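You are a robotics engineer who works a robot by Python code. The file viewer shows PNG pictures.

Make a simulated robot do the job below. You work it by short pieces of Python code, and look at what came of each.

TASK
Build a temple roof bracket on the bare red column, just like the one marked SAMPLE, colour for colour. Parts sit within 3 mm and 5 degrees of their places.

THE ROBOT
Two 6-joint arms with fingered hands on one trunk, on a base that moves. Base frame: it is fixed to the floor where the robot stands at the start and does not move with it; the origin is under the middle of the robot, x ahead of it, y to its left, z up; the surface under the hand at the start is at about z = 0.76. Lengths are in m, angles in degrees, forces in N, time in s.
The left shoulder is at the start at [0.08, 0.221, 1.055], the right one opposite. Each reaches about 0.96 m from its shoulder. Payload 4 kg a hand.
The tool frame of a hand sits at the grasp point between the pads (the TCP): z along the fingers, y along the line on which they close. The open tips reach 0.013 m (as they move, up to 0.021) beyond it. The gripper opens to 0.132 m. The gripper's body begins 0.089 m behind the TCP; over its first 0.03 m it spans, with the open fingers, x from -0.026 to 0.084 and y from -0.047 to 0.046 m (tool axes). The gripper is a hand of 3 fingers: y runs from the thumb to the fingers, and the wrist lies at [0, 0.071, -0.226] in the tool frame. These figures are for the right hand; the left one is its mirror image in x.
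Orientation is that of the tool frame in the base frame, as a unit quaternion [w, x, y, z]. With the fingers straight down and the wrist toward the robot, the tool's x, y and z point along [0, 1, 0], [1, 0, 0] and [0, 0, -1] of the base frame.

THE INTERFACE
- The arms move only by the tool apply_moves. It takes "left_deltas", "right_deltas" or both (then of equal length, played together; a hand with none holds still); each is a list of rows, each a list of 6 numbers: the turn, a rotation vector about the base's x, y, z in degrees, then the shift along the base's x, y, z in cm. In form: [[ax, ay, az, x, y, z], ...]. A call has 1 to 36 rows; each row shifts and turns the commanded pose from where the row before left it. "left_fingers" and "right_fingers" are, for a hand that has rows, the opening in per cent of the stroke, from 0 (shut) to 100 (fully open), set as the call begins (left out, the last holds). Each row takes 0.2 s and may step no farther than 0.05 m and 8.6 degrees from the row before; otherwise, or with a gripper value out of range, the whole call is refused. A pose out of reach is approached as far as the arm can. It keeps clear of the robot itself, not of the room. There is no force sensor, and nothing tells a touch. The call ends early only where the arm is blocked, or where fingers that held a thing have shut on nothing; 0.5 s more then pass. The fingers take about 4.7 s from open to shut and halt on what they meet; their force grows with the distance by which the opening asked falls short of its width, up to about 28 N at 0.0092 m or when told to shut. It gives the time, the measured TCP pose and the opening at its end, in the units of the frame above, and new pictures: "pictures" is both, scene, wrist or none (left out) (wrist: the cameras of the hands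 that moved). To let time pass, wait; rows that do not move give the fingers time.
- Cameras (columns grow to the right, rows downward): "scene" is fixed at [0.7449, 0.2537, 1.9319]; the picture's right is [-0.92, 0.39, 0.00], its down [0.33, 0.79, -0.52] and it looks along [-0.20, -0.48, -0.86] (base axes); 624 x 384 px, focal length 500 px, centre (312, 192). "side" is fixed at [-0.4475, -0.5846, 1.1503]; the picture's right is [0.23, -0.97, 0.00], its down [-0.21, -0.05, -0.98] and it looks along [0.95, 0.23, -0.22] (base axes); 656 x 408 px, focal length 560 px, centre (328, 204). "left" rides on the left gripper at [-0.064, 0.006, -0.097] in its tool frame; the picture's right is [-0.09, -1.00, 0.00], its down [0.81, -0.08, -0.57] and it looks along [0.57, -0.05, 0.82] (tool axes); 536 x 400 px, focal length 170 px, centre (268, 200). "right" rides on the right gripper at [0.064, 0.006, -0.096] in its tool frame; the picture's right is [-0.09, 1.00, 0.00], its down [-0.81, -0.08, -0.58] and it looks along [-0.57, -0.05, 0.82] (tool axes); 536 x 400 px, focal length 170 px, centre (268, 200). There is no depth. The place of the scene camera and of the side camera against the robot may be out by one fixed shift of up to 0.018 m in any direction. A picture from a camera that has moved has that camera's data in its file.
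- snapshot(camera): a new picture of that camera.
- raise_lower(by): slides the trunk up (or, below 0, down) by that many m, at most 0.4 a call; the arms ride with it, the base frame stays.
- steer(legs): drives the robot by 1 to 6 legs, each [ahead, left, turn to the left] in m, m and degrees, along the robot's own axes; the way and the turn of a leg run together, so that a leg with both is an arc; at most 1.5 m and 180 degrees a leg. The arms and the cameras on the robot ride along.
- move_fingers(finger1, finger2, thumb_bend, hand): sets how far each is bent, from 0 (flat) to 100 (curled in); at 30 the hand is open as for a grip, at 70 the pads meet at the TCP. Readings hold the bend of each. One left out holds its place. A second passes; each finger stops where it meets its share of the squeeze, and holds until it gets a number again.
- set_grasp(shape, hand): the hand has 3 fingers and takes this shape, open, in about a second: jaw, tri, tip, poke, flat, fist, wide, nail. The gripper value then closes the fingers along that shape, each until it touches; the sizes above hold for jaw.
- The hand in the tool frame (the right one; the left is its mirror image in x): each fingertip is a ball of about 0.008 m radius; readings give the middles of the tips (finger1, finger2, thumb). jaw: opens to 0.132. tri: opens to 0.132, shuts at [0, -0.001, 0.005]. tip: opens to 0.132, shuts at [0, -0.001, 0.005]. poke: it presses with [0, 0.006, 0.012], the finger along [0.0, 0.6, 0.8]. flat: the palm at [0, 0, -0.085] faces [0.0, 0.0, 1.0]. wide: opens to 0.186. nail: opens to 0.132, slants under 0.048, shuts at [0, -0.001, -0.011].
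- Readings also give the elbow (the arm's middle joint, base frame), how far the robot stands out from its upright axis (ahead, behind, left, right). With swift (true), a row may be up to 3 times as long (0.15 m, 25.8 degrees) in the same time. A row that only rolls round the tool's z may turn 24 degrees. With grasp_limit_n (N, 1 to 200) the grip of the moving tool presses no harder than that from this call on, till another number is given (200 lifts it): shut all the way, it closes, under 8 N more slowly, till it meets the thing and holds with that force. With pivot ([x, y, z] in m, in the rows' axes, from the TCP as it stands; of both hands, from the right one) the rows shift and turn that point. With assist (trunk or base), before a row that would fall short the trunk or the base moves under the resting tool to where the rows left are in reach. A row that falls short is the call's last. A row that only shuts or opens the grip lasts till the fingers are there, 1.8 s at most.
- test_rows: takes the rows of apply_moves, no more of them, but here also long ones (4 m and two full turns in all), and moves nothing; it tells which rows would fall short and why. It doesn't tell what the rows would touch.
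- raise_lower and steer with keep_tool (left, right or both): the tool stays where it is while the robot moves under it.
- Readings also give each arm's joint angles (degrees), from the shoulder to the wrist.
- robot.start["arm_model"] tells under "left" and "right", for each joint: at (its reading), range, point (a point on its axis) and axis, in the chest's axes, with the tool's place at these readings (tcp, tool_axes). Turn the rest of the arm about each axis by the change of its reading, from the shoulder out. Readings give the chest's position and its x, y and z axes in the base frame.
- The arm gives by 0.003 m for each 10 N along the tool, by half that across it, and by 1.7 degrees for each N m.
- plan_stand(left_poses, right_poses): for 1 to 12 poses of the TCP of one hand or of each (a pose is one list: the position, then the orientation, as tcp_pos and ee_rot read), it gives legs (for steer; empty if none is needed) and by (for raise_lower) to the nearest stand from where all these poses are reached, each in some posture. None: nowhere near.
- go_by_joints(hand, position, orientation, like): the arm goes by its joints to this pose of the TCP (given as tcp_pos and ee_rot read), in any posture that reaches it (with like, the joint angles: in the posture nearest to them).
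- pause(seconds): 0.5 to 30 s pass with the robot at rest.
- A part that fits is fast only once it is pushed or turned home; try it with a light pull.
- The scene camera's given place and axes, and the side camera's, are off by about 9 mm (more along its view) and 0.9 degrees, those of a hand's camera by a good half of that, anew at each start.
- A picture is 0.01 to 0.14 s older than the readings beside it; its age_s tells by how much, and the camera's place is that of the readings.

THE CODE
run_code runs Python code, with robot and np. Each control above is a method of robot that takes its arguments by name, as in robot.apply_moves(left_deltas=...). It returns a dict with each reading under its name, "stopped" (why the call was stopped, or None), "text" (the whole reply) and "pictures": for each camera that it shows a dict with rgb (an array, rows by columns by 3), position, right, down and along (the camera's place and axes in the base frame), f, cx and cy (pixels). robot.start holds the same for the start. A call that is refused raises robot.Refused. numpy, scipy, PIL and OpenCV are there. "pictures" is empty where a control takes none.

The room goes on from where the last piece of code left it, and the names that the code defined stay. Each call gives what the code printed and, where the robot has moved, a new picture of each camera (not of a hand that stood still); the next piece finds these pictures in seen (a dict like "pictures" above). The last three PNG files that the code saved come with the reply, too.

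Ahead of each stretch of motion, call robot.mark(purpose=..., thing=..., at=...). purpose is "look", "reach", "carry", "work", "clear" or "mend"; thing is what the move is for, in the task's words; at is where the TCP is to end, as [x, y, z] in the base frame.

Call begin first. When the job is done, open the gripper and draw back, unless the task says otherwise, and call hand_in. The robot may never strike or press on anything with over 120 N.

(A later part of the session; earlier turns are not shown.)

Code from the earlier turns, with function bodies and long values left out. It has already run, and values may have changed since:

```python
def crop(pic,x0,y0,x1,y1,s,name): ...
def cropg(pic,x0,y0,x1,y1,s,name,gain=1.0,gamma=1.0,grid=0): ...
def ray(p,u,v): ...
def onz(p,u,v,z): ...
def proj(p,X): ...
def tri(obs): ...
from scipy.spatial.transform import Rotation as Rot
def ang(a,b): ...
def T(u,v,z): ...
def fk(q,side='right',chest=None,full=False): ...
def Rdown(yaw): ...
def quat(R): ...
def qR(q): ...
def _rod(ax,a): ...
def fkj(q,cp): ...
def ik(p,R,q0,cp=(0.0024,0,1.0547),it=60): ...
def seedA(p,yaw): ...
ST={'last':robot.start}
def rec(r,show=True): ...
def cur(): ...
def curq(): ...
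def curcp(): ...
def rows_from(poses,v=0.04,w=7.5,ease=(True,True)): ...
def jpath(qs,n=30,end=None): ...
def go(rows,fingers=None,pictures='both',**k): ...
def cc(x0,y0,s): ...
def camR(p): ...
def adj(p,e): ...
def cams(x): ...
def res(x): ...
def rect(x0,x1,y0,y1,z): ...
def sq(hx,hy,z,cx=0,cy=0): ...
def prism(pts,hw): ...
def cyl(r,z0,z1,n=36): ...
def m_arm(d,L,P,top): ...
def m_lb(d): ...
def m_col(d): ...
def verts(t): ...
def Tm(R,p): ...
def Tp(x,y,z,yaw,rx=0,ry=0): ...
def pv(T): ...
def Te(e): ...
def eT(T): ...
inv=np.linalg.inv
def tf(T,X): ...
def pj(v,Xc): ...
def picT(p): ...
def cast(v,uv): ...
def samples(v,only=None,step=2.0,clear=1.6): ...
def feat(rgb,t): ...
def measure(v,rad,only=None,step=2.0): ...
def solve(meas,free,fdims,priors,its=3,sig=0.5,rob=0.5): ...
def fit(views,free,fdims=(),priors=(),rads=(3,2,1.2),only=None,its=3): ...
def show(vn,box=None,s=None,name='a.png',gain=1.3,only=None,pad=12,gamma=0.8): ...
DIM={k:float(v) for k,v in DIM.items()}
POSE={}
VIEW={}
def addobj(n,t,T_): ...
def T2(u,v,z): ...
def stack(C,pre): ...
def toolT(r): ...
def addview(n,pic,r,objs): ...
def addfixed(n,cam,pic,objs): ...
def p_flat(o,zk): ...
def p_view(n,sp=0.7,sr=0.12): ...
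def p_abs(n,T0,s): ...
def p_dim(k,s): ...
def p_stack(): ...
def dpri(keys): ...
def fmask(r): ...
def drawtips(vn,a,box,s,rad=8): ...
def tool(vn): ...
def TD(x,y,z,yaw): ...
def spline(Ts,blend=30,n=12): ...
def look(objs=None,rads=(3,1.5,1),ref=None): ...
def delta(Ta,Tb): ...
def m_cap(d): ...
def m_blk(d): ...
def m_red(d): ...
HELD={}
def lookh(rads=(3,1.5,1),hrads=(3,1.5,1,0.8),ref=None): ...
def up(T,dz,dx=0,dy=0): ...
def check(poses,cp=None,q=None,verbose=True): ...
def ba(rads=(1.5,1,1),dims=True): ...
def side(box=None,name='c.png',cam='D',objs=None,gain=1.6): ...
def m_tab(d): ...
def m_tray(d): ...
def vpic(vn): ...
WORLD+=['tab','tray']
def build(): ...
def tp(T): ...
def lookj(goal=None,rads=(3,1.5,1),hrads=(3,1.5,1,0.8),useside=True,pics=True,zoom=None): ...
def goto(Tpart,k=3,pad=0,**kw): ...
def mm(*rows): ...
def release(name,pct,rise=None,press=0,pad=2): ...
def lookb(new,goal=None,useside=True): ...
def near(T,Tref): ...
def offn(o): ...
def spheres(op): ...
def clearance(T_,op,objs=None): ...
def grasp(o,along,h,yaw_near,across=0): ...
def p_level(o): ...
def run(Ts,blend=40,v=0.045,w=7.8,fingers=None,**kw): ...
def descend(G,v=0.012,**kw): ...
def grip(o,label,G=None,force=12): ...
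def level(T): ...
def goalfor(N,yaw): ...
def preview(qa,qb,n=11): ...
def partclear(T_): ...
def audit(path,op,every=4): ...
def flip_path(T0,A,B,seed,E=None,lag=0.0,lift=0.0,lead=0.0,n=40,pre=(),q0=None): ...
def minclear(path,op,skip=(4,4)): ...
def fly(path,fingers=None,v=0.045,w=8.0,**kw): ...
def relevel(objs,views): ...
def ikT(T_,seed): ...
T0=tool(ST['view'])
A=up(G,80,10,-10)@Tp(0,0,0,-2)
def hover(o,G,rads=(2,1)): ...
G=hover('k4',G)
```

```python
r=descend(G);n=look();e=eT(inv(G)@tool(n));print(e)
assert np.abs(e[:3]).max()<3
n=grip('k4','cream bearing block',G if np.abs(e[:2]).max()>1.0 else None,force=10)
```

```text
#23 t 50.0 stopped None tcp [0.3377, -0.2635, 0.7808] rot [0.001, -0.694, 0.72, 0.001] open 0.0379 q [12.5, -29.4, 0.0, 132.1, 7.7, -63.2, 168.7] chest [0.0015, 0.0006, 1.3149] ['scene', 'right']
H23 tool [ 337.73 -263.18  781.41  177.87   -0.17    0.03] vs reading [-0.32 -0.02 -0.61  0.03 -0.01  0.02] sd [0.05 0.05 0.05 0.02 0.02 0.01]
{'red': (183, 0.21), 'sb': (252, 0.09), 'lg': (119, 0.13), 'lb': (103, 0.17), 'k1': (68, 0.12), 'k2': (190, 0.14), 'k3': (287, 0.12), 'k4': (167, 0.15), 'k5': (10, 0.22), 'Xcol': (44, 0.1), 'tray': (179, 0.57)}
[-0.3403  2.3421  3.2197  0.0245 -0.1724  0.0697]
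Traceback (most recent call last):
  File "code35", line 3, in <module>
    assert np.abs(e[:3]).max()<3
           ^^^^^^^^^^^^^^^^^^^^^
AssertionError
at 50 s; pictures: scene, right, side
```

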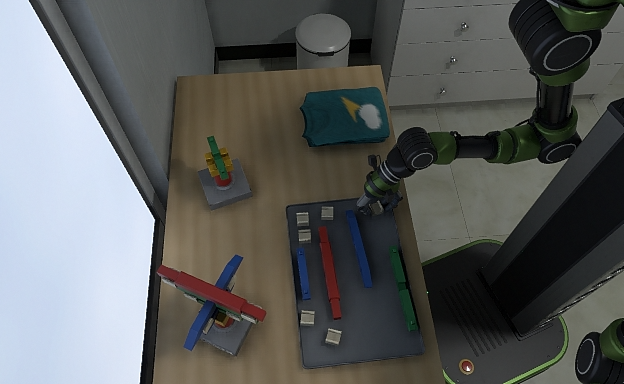

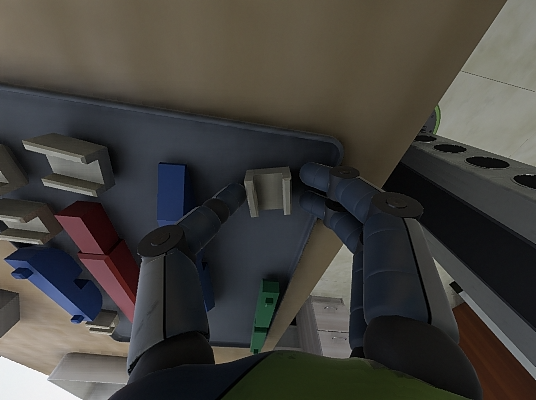

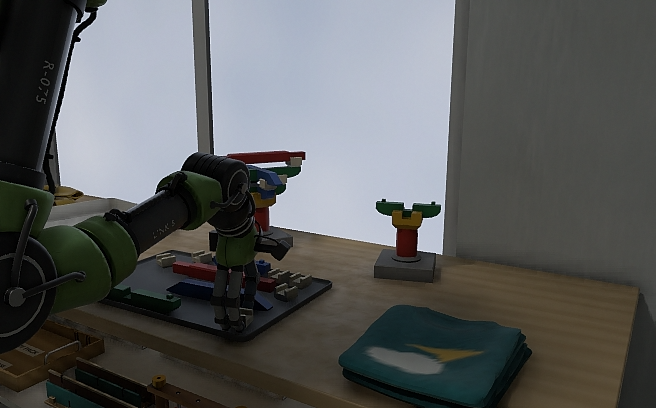

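```python
n=grip('k4','cream bearing block',G@Tp(0,0.8,1.8,0),force=10)
```

```text
#24 t 51.0 stopped None tcp [0.3394, -0.2635, 0.7826] rot [0.002, -0.693, 0.721, 0.0] open 0.0259 q [12.4, -29.1, 0.0, 132.1, 7.6, -63.6, 168.9] chest [0.0015, 0.0006, 1.3149] ['scene', 'right']
[[0.0117, 0.0208, 0.0052], [-0.0118, 0.0208, 0.005], [0.0005, -0.022, 0.0041]]
H24 tool [ 339.35 -264.17  783.3   177.91   -0.13    0.08] vs reading [ 0.67  0.02 -0.7  -0.08  0.04 -0.18] sd [0.07 0.07 0.06 0.02 0.02 0.01]
{'red': (195, 0.13), 'sb': (251, 0.12), 'lg': (130, 0.47), 'lb': (112, 0.41), 'k1': (92, 0.32), 'k2': (210, 0.2), 'k3': (295, 0.58), 'k5': (11, 0.44), 'Xcol': (54, 0.13), 'tray': (234, 0.31)}
moved [-1.06  0.34  0.86 -0.24  0.34 -0.34] sd [0.23 0.29 0.31 0.78 0.43 0.32] {('H24', 'k4@24'): (134, 0.14)} tcp in part [ 0.4  0.3 17.5]
at 51 s; pictures: scene, right, side, a.png
```

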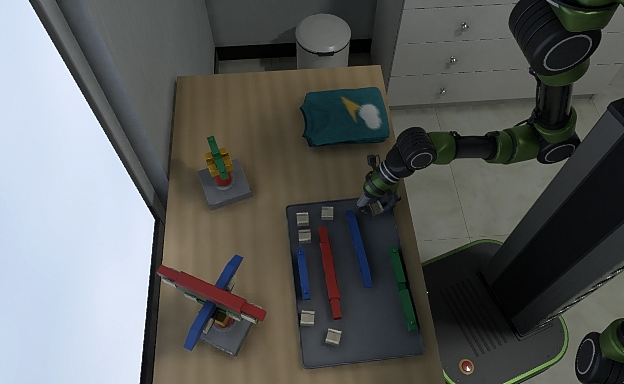

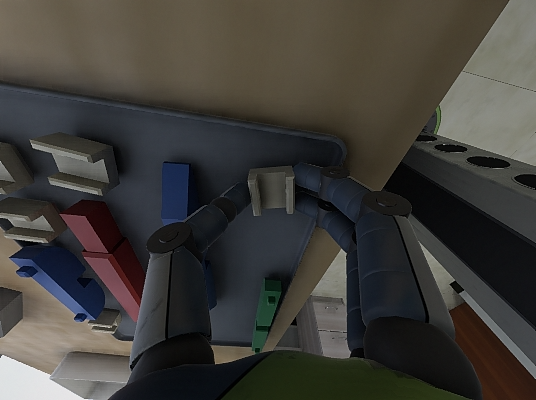

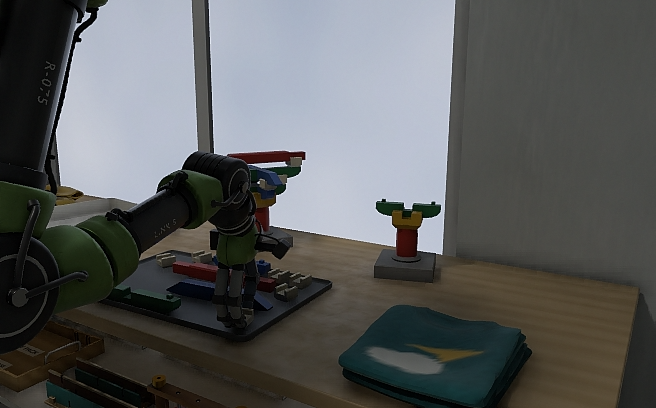

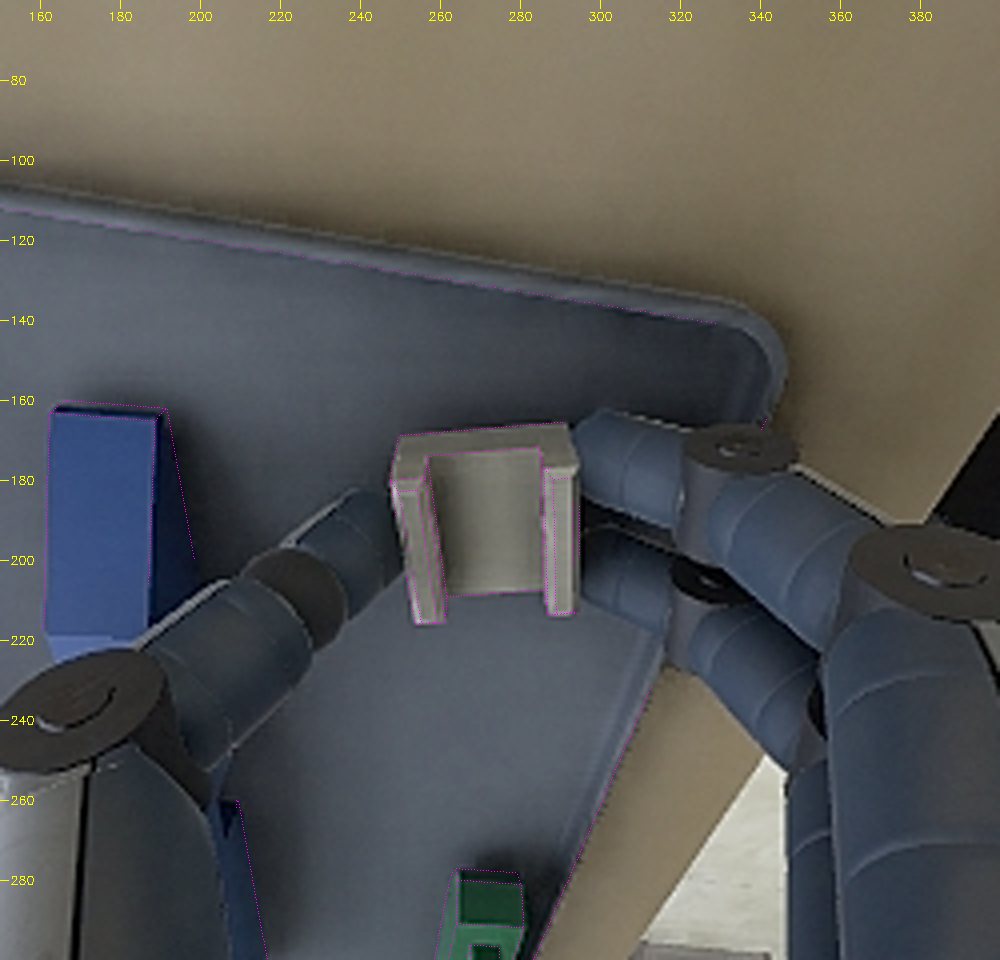

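```python
_addview=addview
def addview(n,pic,r,objs): _addview(n,pic,r,objs);VIEW[n]['skip']=['tray']
DIM['yL']=424.;DIM['yW']=281.;build()
VIEW['H24']['skip']=['tray'];o=HELD['obj'];print(fit(['H24'],['H24'],[],[p_view('H24')],only=WORLD));POSE[o]=tool('H24')@HELD['T'];print(tp(tool('H24')),eT(inv(POSE['k4'])@POSE[o]))
def peg(arm,side_xy,P):
    c=[level(POSE[arm])@Tp(s*P,0,DIM['aH'],0) for s in (1,-1)];return max(c,key=lambda X:X[:2,3]@np.array(side_xy))
goal=goalfor(peg('Bsg',(0,-1),DIM['sP']),180);G=goal@inv(HELD['T']);print(tp(G))
robot.mark(purpose='carry',thing='cream bearing block',at=list(G[:3,3]/1000))
T0=tool(ST['view']);W=[T0,up(T0,60,3,-5)@Tp(0,0,0,-1),up(G,55,-25,0),up(G,16)]
b=minclear(spline(W,40),28,(8,8));assert b[0][1][0]>10
r=run(W,blend=40);n=lookj(goal);show(n,name='c.png');
```

```text
{('H24', 'red'): (197, 0.2), ('H24', 'sb'): (252, 0.08), ('H24', 'lg'): (136, 0.14), ('H24', 'lb'): (100, 0.23), ('H24', 'k1'): (92, 0.12), ('H24', 'k2'): (209, 0.11), ('H24', 'k3'): (302, 0.12), ('H24', 'k5'): (11, 0.24), ('H24', 'Xcol'): (54, 0.13)}
[ 339.95 -263.49  782.92  177.84   -0.14    0.09] [-0.3533 -0.2411  0.4771 -0.2518  0.3288 -0.418 ]
[ 678.21 -542.52  922.48  178.96   -0.47   -0.16]
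[('tray', (22.7, 'part')), ('Bsg', (23.2, 'part')), ('lb', (25.8, 'th')), ('tab', (30.7, 'f1')), ('Bcap', (48.2, 'f2'))] []
bad 0 of 56 min [ 12. -29.  68.   7. -92. 151.] max [ 32.  44. 139.  20. -64. 169.] end [ 31.  44.  68.  20. -77. 151.]
14 every row is in reach
#25 t 55.0 stopped None tcp [0.6801, -0.5404, 0.9383] rot [-0.002, -0.7, 0.714, 0.003] open 0.0269 q [31.1, 43.8, 0.0, 68.8, 19.2, -77.5, 151.8] chest [0.0026, -0.0006, 1.3144] ['scene', 'right']
H25 tool [ 680.12 -541.38  938.77  178.82   -0.08   -0.4 ] vs reading [ 0.98 -0.04 -0.47  0.   -0.    0.05] sd [0.11 0.11 0.12 0.02 0.02 0.02]
{'red': (50, 0.15), 'sb': (60, 0.14), 'k2': (4, 0.11), 'k5': (17, 0.11), 'k6': (19, 0.26), 'col': (117, 0.18), 'Xcol': (120, 0.08), 'Xcap': (38, 0.14), 'Xsg': (20, 0.16), 'Xsb': (16, 0.14), 'Xkb': (17, 0.13), 'Xkd': (20, 0.1), 'Xlg': (2, 0.3), 'Xlb': (23, 0.13), 'tab': (87, 0.15), 'Bcap': (32, 0.15), 'Bsg': (115, 0.16), 'k4@25': (120, 0.12)}
slip in hand [-0.1   0.12  1.   -1.08 -0.04  0.14] sd [0.24 0.33 0.33 0.86 0.48 0.37] part [ 680.2  -541.96  922.26   88.64   -0.84    0.36]
off goal (hand only) [ 0.97 -1.7  17.28 -0.84  0.36  0.01]
off goal (joint)     [ 0.89 -1.76 17.39 -0.99  0.44 -0.04] sd [0.21 0.3  0.24 0.77 0.45 0.33] (19, 0.16) tool [ 680.12 -541.38  938.78  178.82   -0.08   -0.4 ]
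at 55 s; pictures: scene, right, side, a.png, b.png, c.png
```

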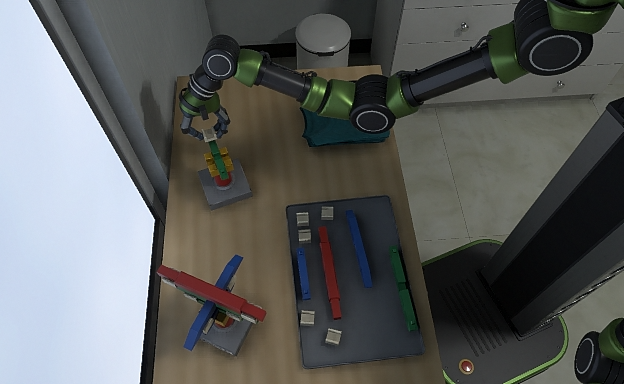

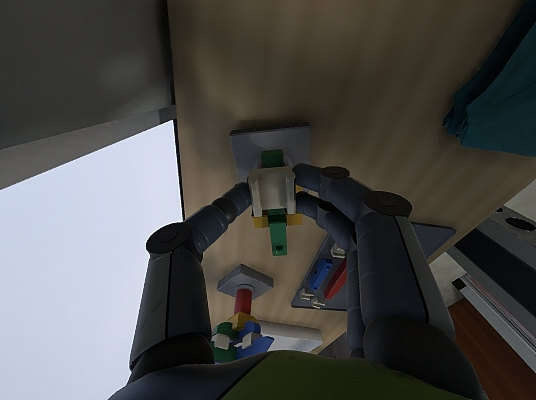

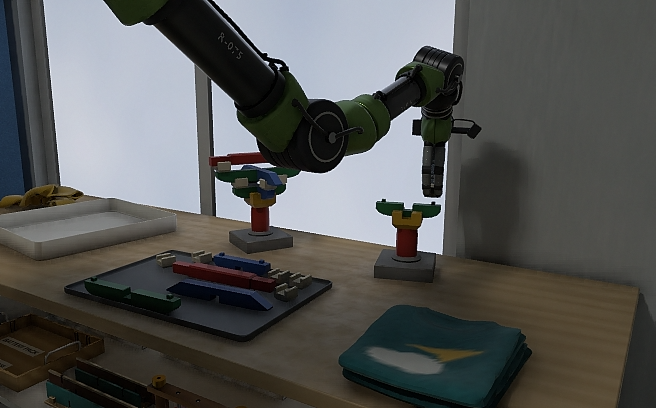

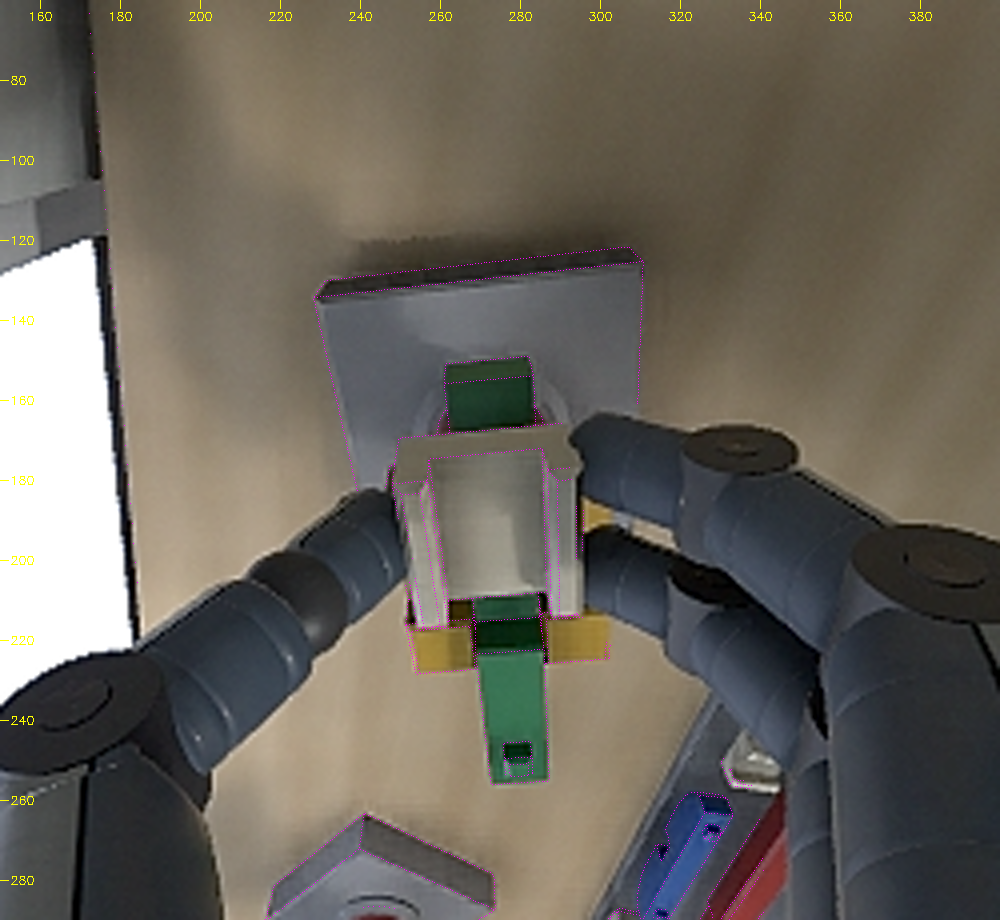

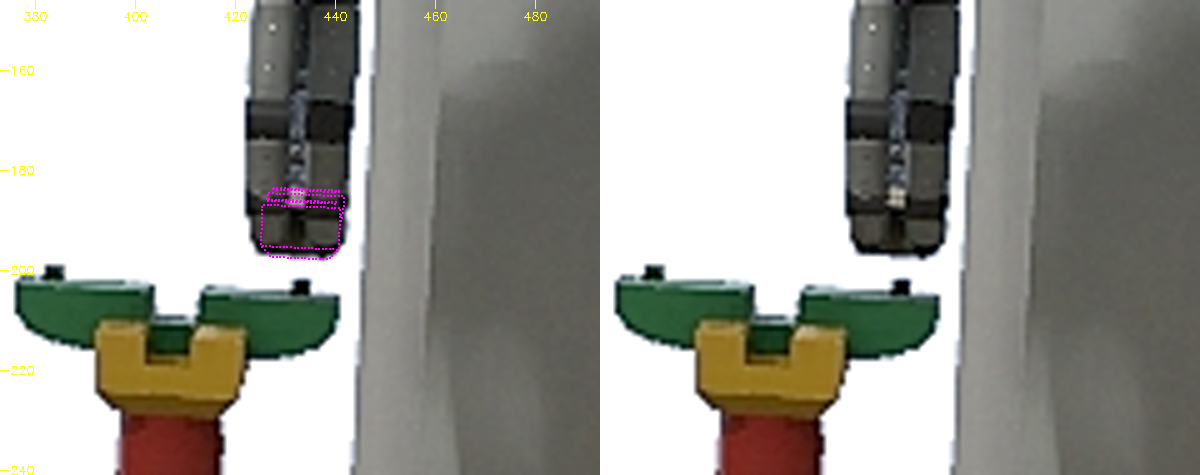

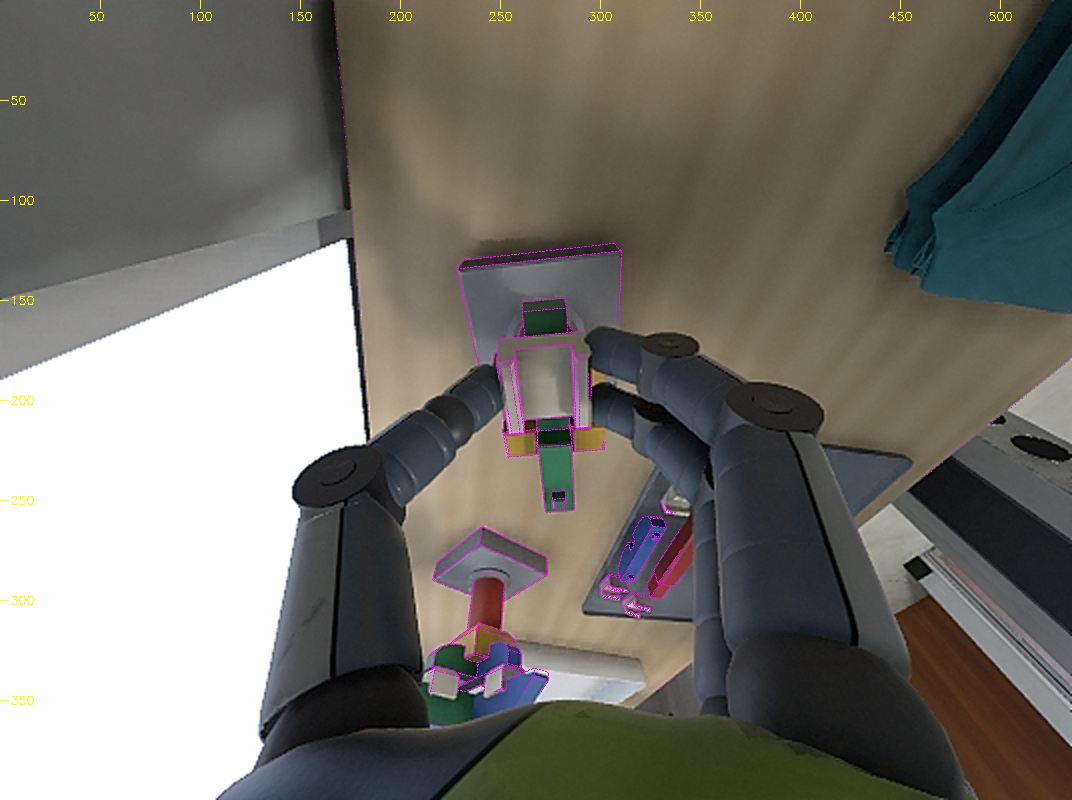

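```python
def gotop(goal,dz,k=2,rot=0.5,**kw):
    """bring the held part over its goal; only a share of the small measured tilt is taken out"""
    Tp_=POSE[HELD['obj']];rv=Rot.from_matrix(goal[:3,:3]@Tp_[:3,:3].T).as_rotvec()*[rot,rot,1]
    return goto(Tm(Rot.from_rotvec(rv).as_matrix()@Tp_[:3,:3],goal[:3,3]+[0,0,dz]),k,**kw)
gotop(goal,9.5,3);n=lookj(goal,useside=False)
```

```text
step [ 0.23  0.49  0.04 -1.64 -0.91 -7.89]
#26 t 56.0 stopped None tcp [0.6791, -0.5434, 0.9293] rot [-0.003, -0.7, 0.714, 0.007] open 0.0269 q [31.3, 43.9, 0.0, 67.2, 19.3, -76.7, 151.3] chest [0.0026, -0.0006, 1.3144] ['scene', 'right']
H26 tool [ 679.48 -543.58  930.23  178.82   -0.28   -0.95] vs reading [ 0.17 -0.37 -0.94 -0.14  0.03  0.05] sd [0.1  0.09 0.12 0.02 0.02 0.02]
{'red': (49, 0.16), 'sb': (59, 0.14), 'k2': (8, 0.13), 'k5': (17, 0.11), 'k6': (17, 0.23), 'col': (119, 0.17), 'Xcol': (119, 0.1), 'Xcap': (42, 0.12), 'Xsg': (19, 0.15), 'Xsb': (15, 0.17), 'Xkb': (13, 0.11), 'Xkd': (16, 0.17), 'Xlb': (17, 0.24), 'tab': (79, 0.13), 'Bcap': (60, 0.19), 'Bsg': (126, 0.17), 'k4@26': (129, 0.13)}
slip in hand [ 0.03  0.14 -0.04  0.39 -0.09 -0.02] sd [0.24 0.3  0.31 0.82 0.44 0.33] part [ 679.31 -544.14  913.78   88.57   -0.04    0.14]
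off goal (hand only) [-1.23 -0.87  8.8  -0.04  0.14 -0.07]
at 56 s; pictures: scene, right, side, a.png, b.png
```

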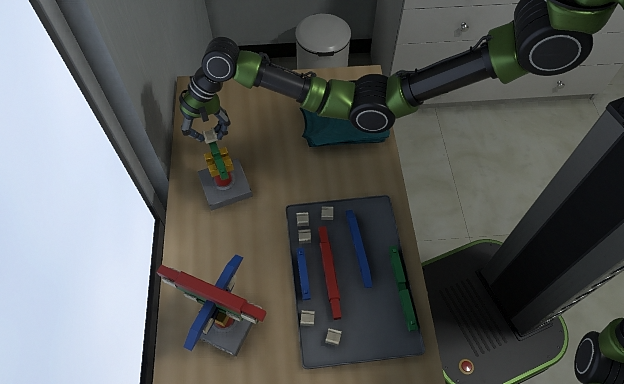

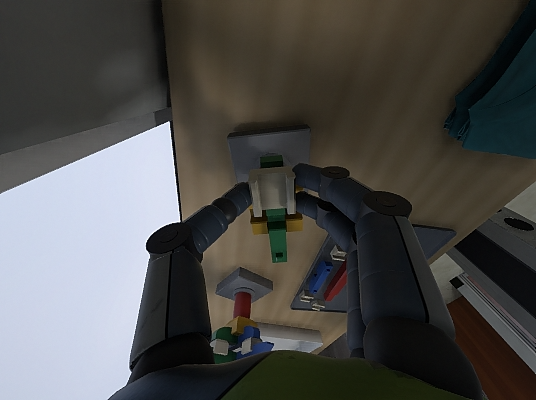

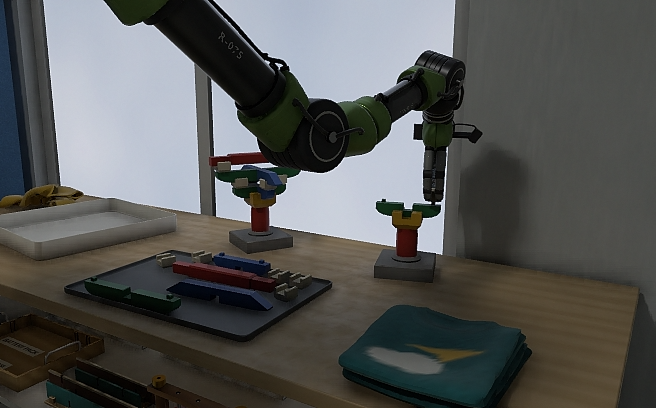

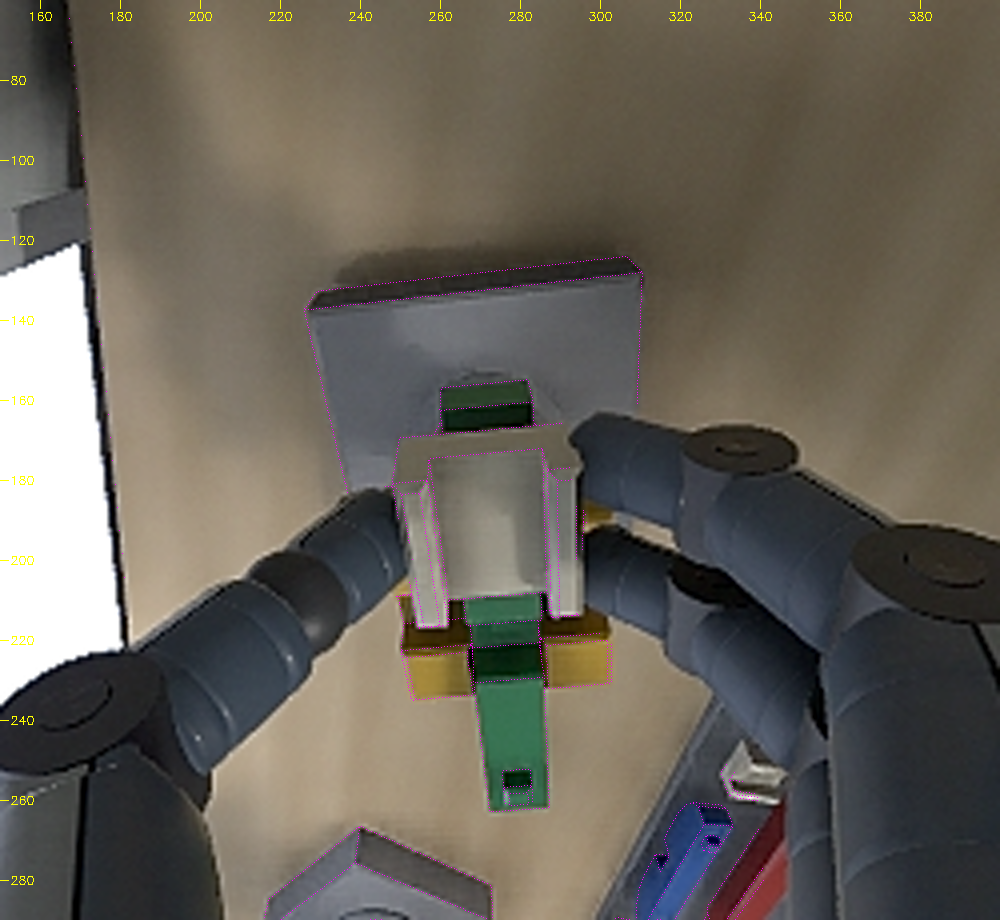

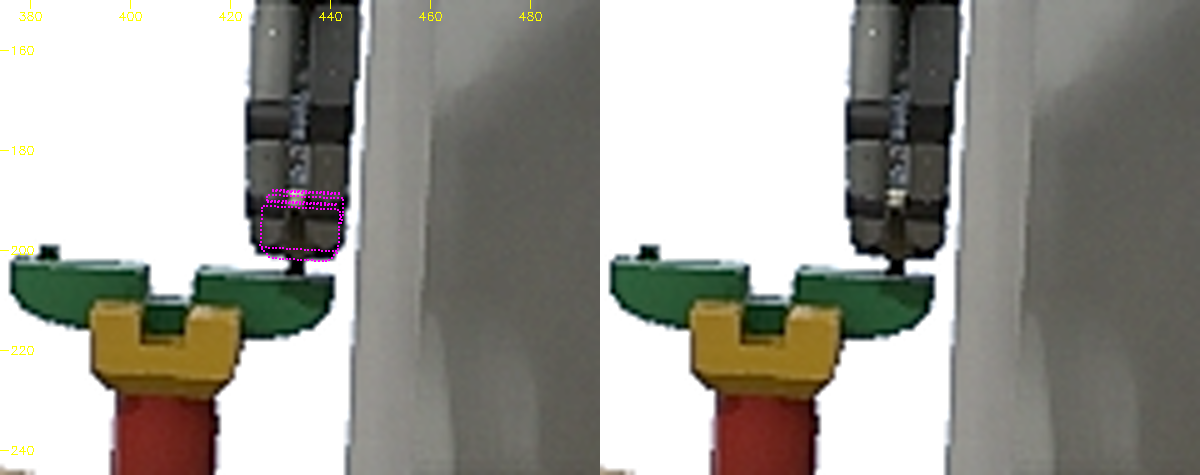

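```python
r=go(mm((-0.7,1.0,-0.6),(0,0,-0.9)));n=lookj(goal,useside=False,pics=False)
```

```text
#27 t 56.8 stopped None tcp [0.6798, -0.5427, 0.9287] rot [-0.003, -0.7, 0.714, 0.007] open 0.0269 q [31.4, 43.5, 0.0, 67.6, 19.3, -76.7, 151.3] chest [0.0026, -0.0006, 1.3144] ['scene', 'right']
H27 tool [ 678.03 -543.26  928.64  178.82   -0.25   -0.91] vs reading [ 0.6   1.76  0.08 -0.1   0.06  0.05] sd [0.1  0.09 0.12 0.02 0.02 0.02]
{'red': (51, 0.13), 'sb': (59, 0.06), 'k2': (9, 0.06), 'k5': (16, 0.11), 'k6': (17, 0.24), 'col': (114, 0.15), 'Xcol': (116, 0.09), 'Xcap': (42, 0.17), 'Xsg': (14, 0.19), 'Xsb': (15, 0.15), 'Xkb': (12, 0.13), 'Xkd': (13, 0.12), 'Xlb': (14, 0.24), 'tab': (76, 0.15), 'Bcap': (68, 0.19), 'Bsg': (128, 0.14), 'k4@27': (128, 0.13)}
slip in hand [ 0.01  0.02 -0.02  0.1   0.    0.02] sd [0.24 0.3  0.31 0.8  0.44 0.33] part [ 677.86 -543.82  912.16   88.58    0.02    0.18]
off goal (hand only) [-0.95  0.59  7.19  0.02  0.18 -0.05]
at 57 s; pictures: scene, side
```

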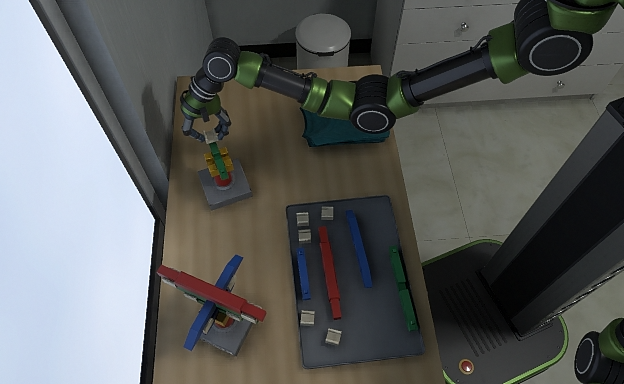

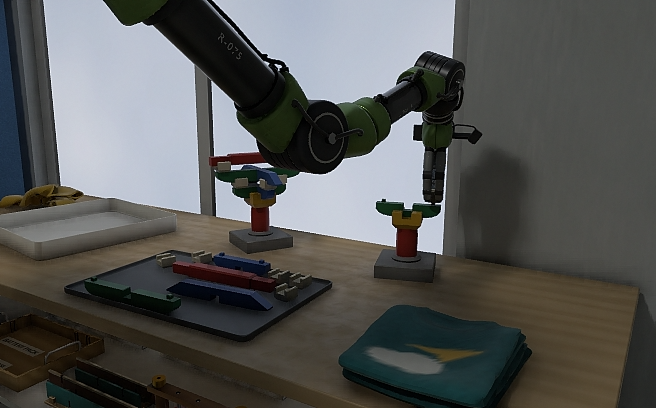

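```python
def status(objs,n=None):
    """how the standing parts have moved, by the latest pictures; nothing is kept"""
    n=n or ST['view'];k='D'+n[1:];keep={o:POSE[o].copy() for o in objs+[n]};sk=VIEW[k]['skip'];VIEW[k]['skip']=[x for x in VIEW[k]['objs'] if x not in objs]
    fit([n,k],objs+[n],[],[p_view(n)]+[p_abs(o,POSE[o],[2,2,2,1,2,2]) for o in objs],only=WORLD,rads=(2.5,1.5,1))
    for o in objs: print('  ',o,'moved',eT(inv(keep[o])@POSE[o]).round(2))
    POSE.update(keep)
r=go(mm((0.65,1.1,-0.3),(0,0,-1.2),(0,0,-0.8)));n=lookj(goal,useside=False);status(['Bsg'])
```

```text
#28 t 57.6 stopped None tcp [0.6786, -0.5411, 0.9257] rot [-0.003, -0.7, 0.714, 0.007] open 0.0269 q [31.3, 43.4, 0.0, 67.4, 19.3, -76.5, 151.3] chest [0.0026, -0.0006, 1.3144] ['scene', 'right']
H28 tool [ 678.42 -542.17  926.45  178.82   -0.26   -0.94] vs reading [ 1.07  0.17 -0.76 -0.12  0.06  0.05] sd [0.1  0.09 0.11 0.02 0.02 0.02]
{'red': (49, 0.16), 'sb': (58, 0.13), 'k2': (8, 0.13), 'k5': (15, 0.17), 'k6': (17, 0.23), 'col': (122, 0.14), 'Xcol': (118, 0.08), 'Xcap': (42, 0.16), 'Xsg': (13, 0.1), 'Xsb': (15, 0.13), 'Xkb': (11, 0.17), 'Xkd': (16, 0.14), 'Xlb': (9, 0.29), 'tab': (72, 0.17), 'Bcap': (67, 0.15), 'Bsg': (131, 0.15), 'k4@28': (126, 0.14)}
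slip in hand [-0.08  0.03  0.05  0.04  0.24  0.07] sd [0.24 0.3  0.32 0.82 0.47 0.36] part [ 678.21 -542.81  910.02   88.65    0.08    0.41]
off goal (hand only) [0.08 0.27 5.05 0.08 0.41 0.02]
   Bsg moved [-0.   -0.16 -0.   -0.26  0.05 -0.05]
at 58 s; pictures: scene, side, a.png, b.png
```

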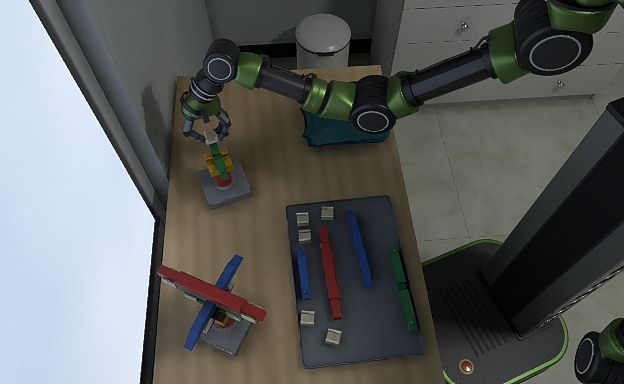

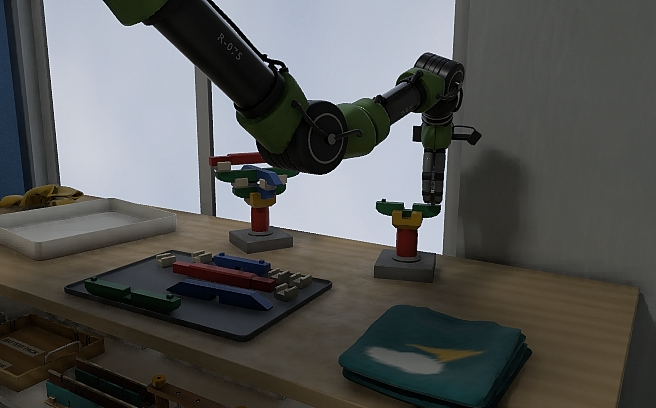

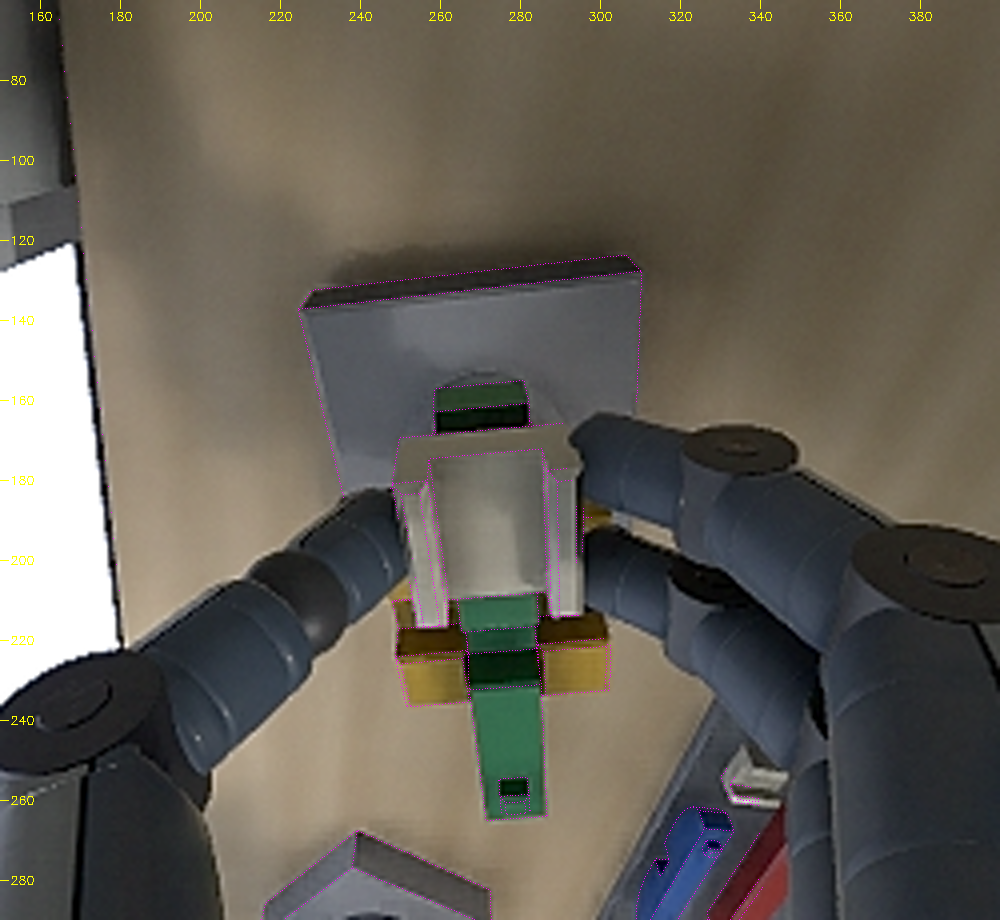

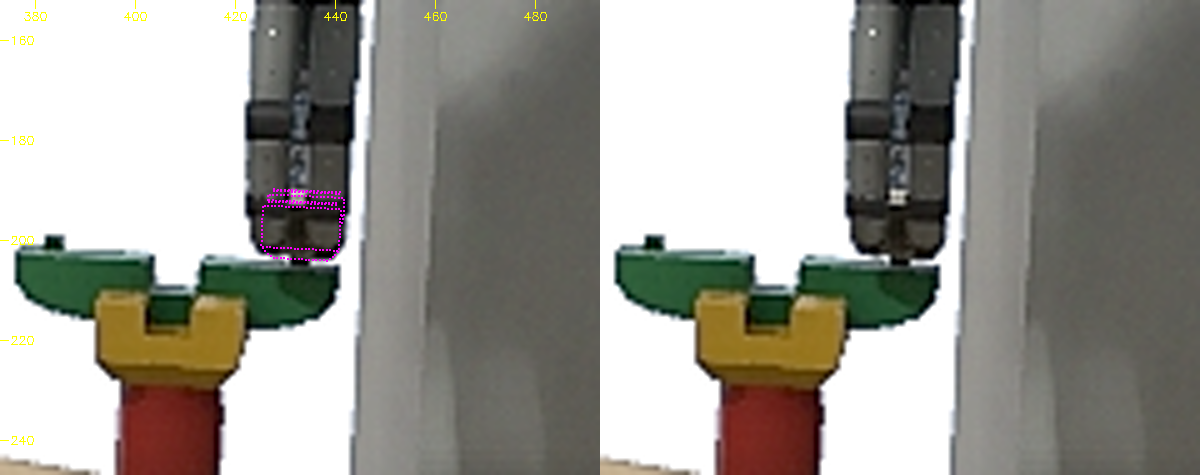

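```python
r=go(mm((0.1,0,-1.5),(0,0,-1.8),(0,0,-1.3)));n=lookj(goal,useside=False);status(['Bsg'])
```

```text
#29 t 58.4 stopped None tcp [0.6777, -0.5412, 0.9226] rot [-0.003, -0.7, 0.714, 0.007] open 0.0269 q [31.2, 43.1, 0.0, 67.4, 19.3, -76.1, 151.1] chest [0.0026, -0.0006, 1.3144] ['scene', 'right']
H29 tool [ 677.72 -541.9   922.26  178.83   -0.27   -0.92] vs reading [ 0.7  -0.03  0.34 -0.11  0.05  0.04] sd [0.1  0.09 0.11 0.02 0.02 0.02]
{'red': (49, 0.16), 'sb': (59, 0.12), 'k2': (10, 0.07), 'k5': (17, 0.16), 'k6': (18, 0.16), 'col': (124, 0.15), 'Xcol': (127, 0.1), 'Xcap': (42, 0.15), 'Xsg': (11, 0.12), 'Xsb': (13, 0.13), 'Xkb': (5, 0.26), 'Xkd': (14, 0.15), 'Xlb': (5, 0.41), 'tab': (67, 0.12), 'Bcap': (75, 0.21), 'Bsg': (135, 0.26), 'k4@29': (124, 0.15)}
slip in hand [-0.15 -0.09  0.12 -0.23  0.3  -0.02] sd [0.25 0.31 0.32 0.83 0.44 0.37] part [ 677.6  -542.68  905.95   88.65   -0.15    0.7 ]
off goal (hand only) [ 0.18  0.88  0.97 -0.15  0.7   0.01]
   Bsg moved [ 0.36 -0.15  0.05 -0.26  0.11 -0.38]
at 58 s; pictures: scene, right, side, a.png, b.png
```

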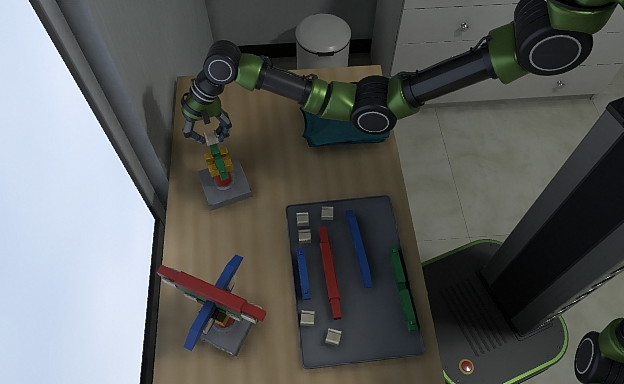

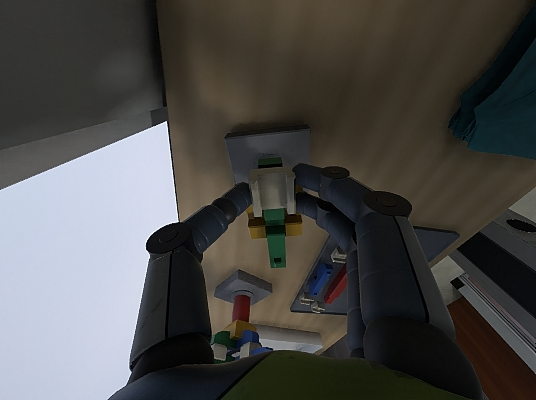

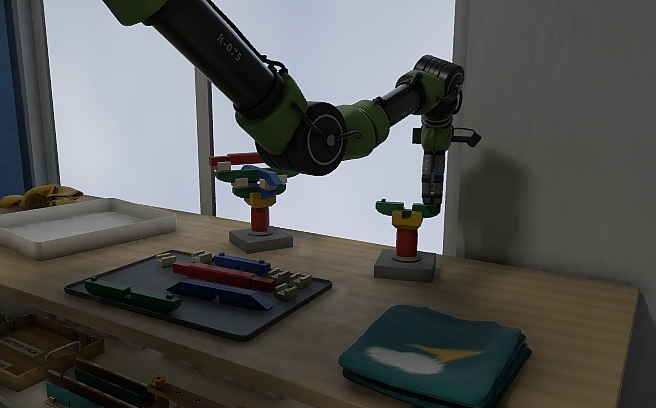

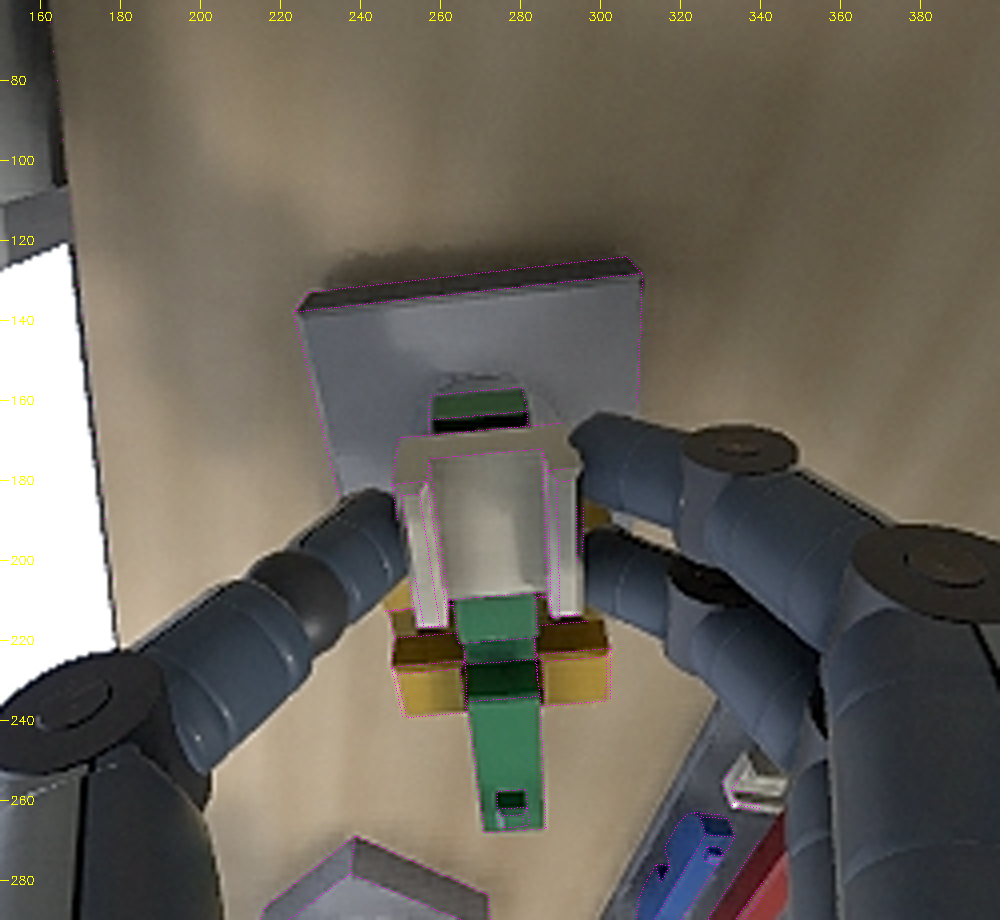

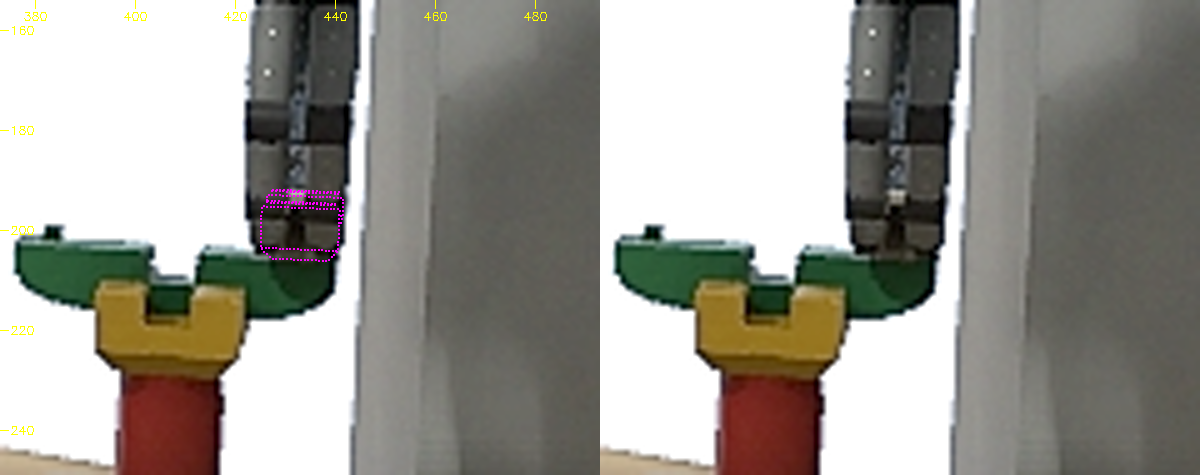

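```python
go(mm((1.0,-0.2,-0.6)),pictures=None)
r=release('Bkb',31,rise=34,pad=1);n=lookb(['Bkb','Bsg']);relevel(['Bkb','Bsg','Bcap'],[n,'D'+n[1:]])
```

```text
#30 t 59.1 stopped None tcp [0.6796, -0.541, 0.9203] rot [-0.003, -0.7, 0.714, 0.007] open 0.0269 q [31.1, 43.4, 0.0, 66.7, 19.3, -75.7, 151.1] chest [0.0024, -0.0006, 1.3144] []
#31 t 61.3 stopped None tcp [0.6796, -0.5405, 0.9549] rot [-0.002, -0.7, 0.714, 0.006] open 0.041 q [31.2, 44.7, 0.0, 70.0, 19.0, -80.0, 152.6] chest [0.0025, -0.0005, 1.3144] ['scene', 'right']
H31 tool [ 678.24 -540.87  955.01  178.83   -0.22   -0.88] vs reading [ 0.4   1.35 -0.1  -0.23  0.1   0.04] sd [0.14 0.13 0.13 0.02 0.02 0.02]
{'red': (84, 0.14), 'sb': (60, 0.11), 'k2': (19, 0.1), 'k5': (16, 0.14), 'k6': (17, 0.2), 'col': (124, 0.17), 'Xcol': (114, 0.11), 'Xcap': (35, 0.2), 'Xsg': (21, 0.19), 'Xsb': (14, 0.12), 'Xkb': (25, 0.16), 'Xkd': (25, 0.17), 'Xlg': (4, 0.14), 'Xlb': (42, 0.14), 'tab': (107, 0.18), 'Bcap': (110, 0.15)}
Bkb moved [ 0.65 -0.5  -0.66  0.46  0.21 -0.02] off nominal [-1.9   0.89  0.15 -0.9   0.31 -0.73] sd [0.23 0.42 0.28 1.06 0.66 0.51] (93, 0.15) (20, 0.16)
Bsg moved [ 0.8  -0.2   0.07 -0.4   0.11  1.08] off nominal [-0.69  0.85 -0.09 -0.11 -0.41  0.36] sd [0.19 0.33 0.16 0.74 0.19 0.13] (114, 0.14) (65, 0.13)
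tool [ 678.23 -540.89  955.01  178.83   -0.22   -0.88]
Bkb [-1.77  1.09  0.09  0.   -0.   -0.64]
Bsg [-0.84  0.93 -0.15  0.   -0.01  0.39]
Bcap [-0.84 -0.13  0.06  0.01 -0.   -0.21]
at 61 s; pictures: scene, right, side, a.png, b.png
```

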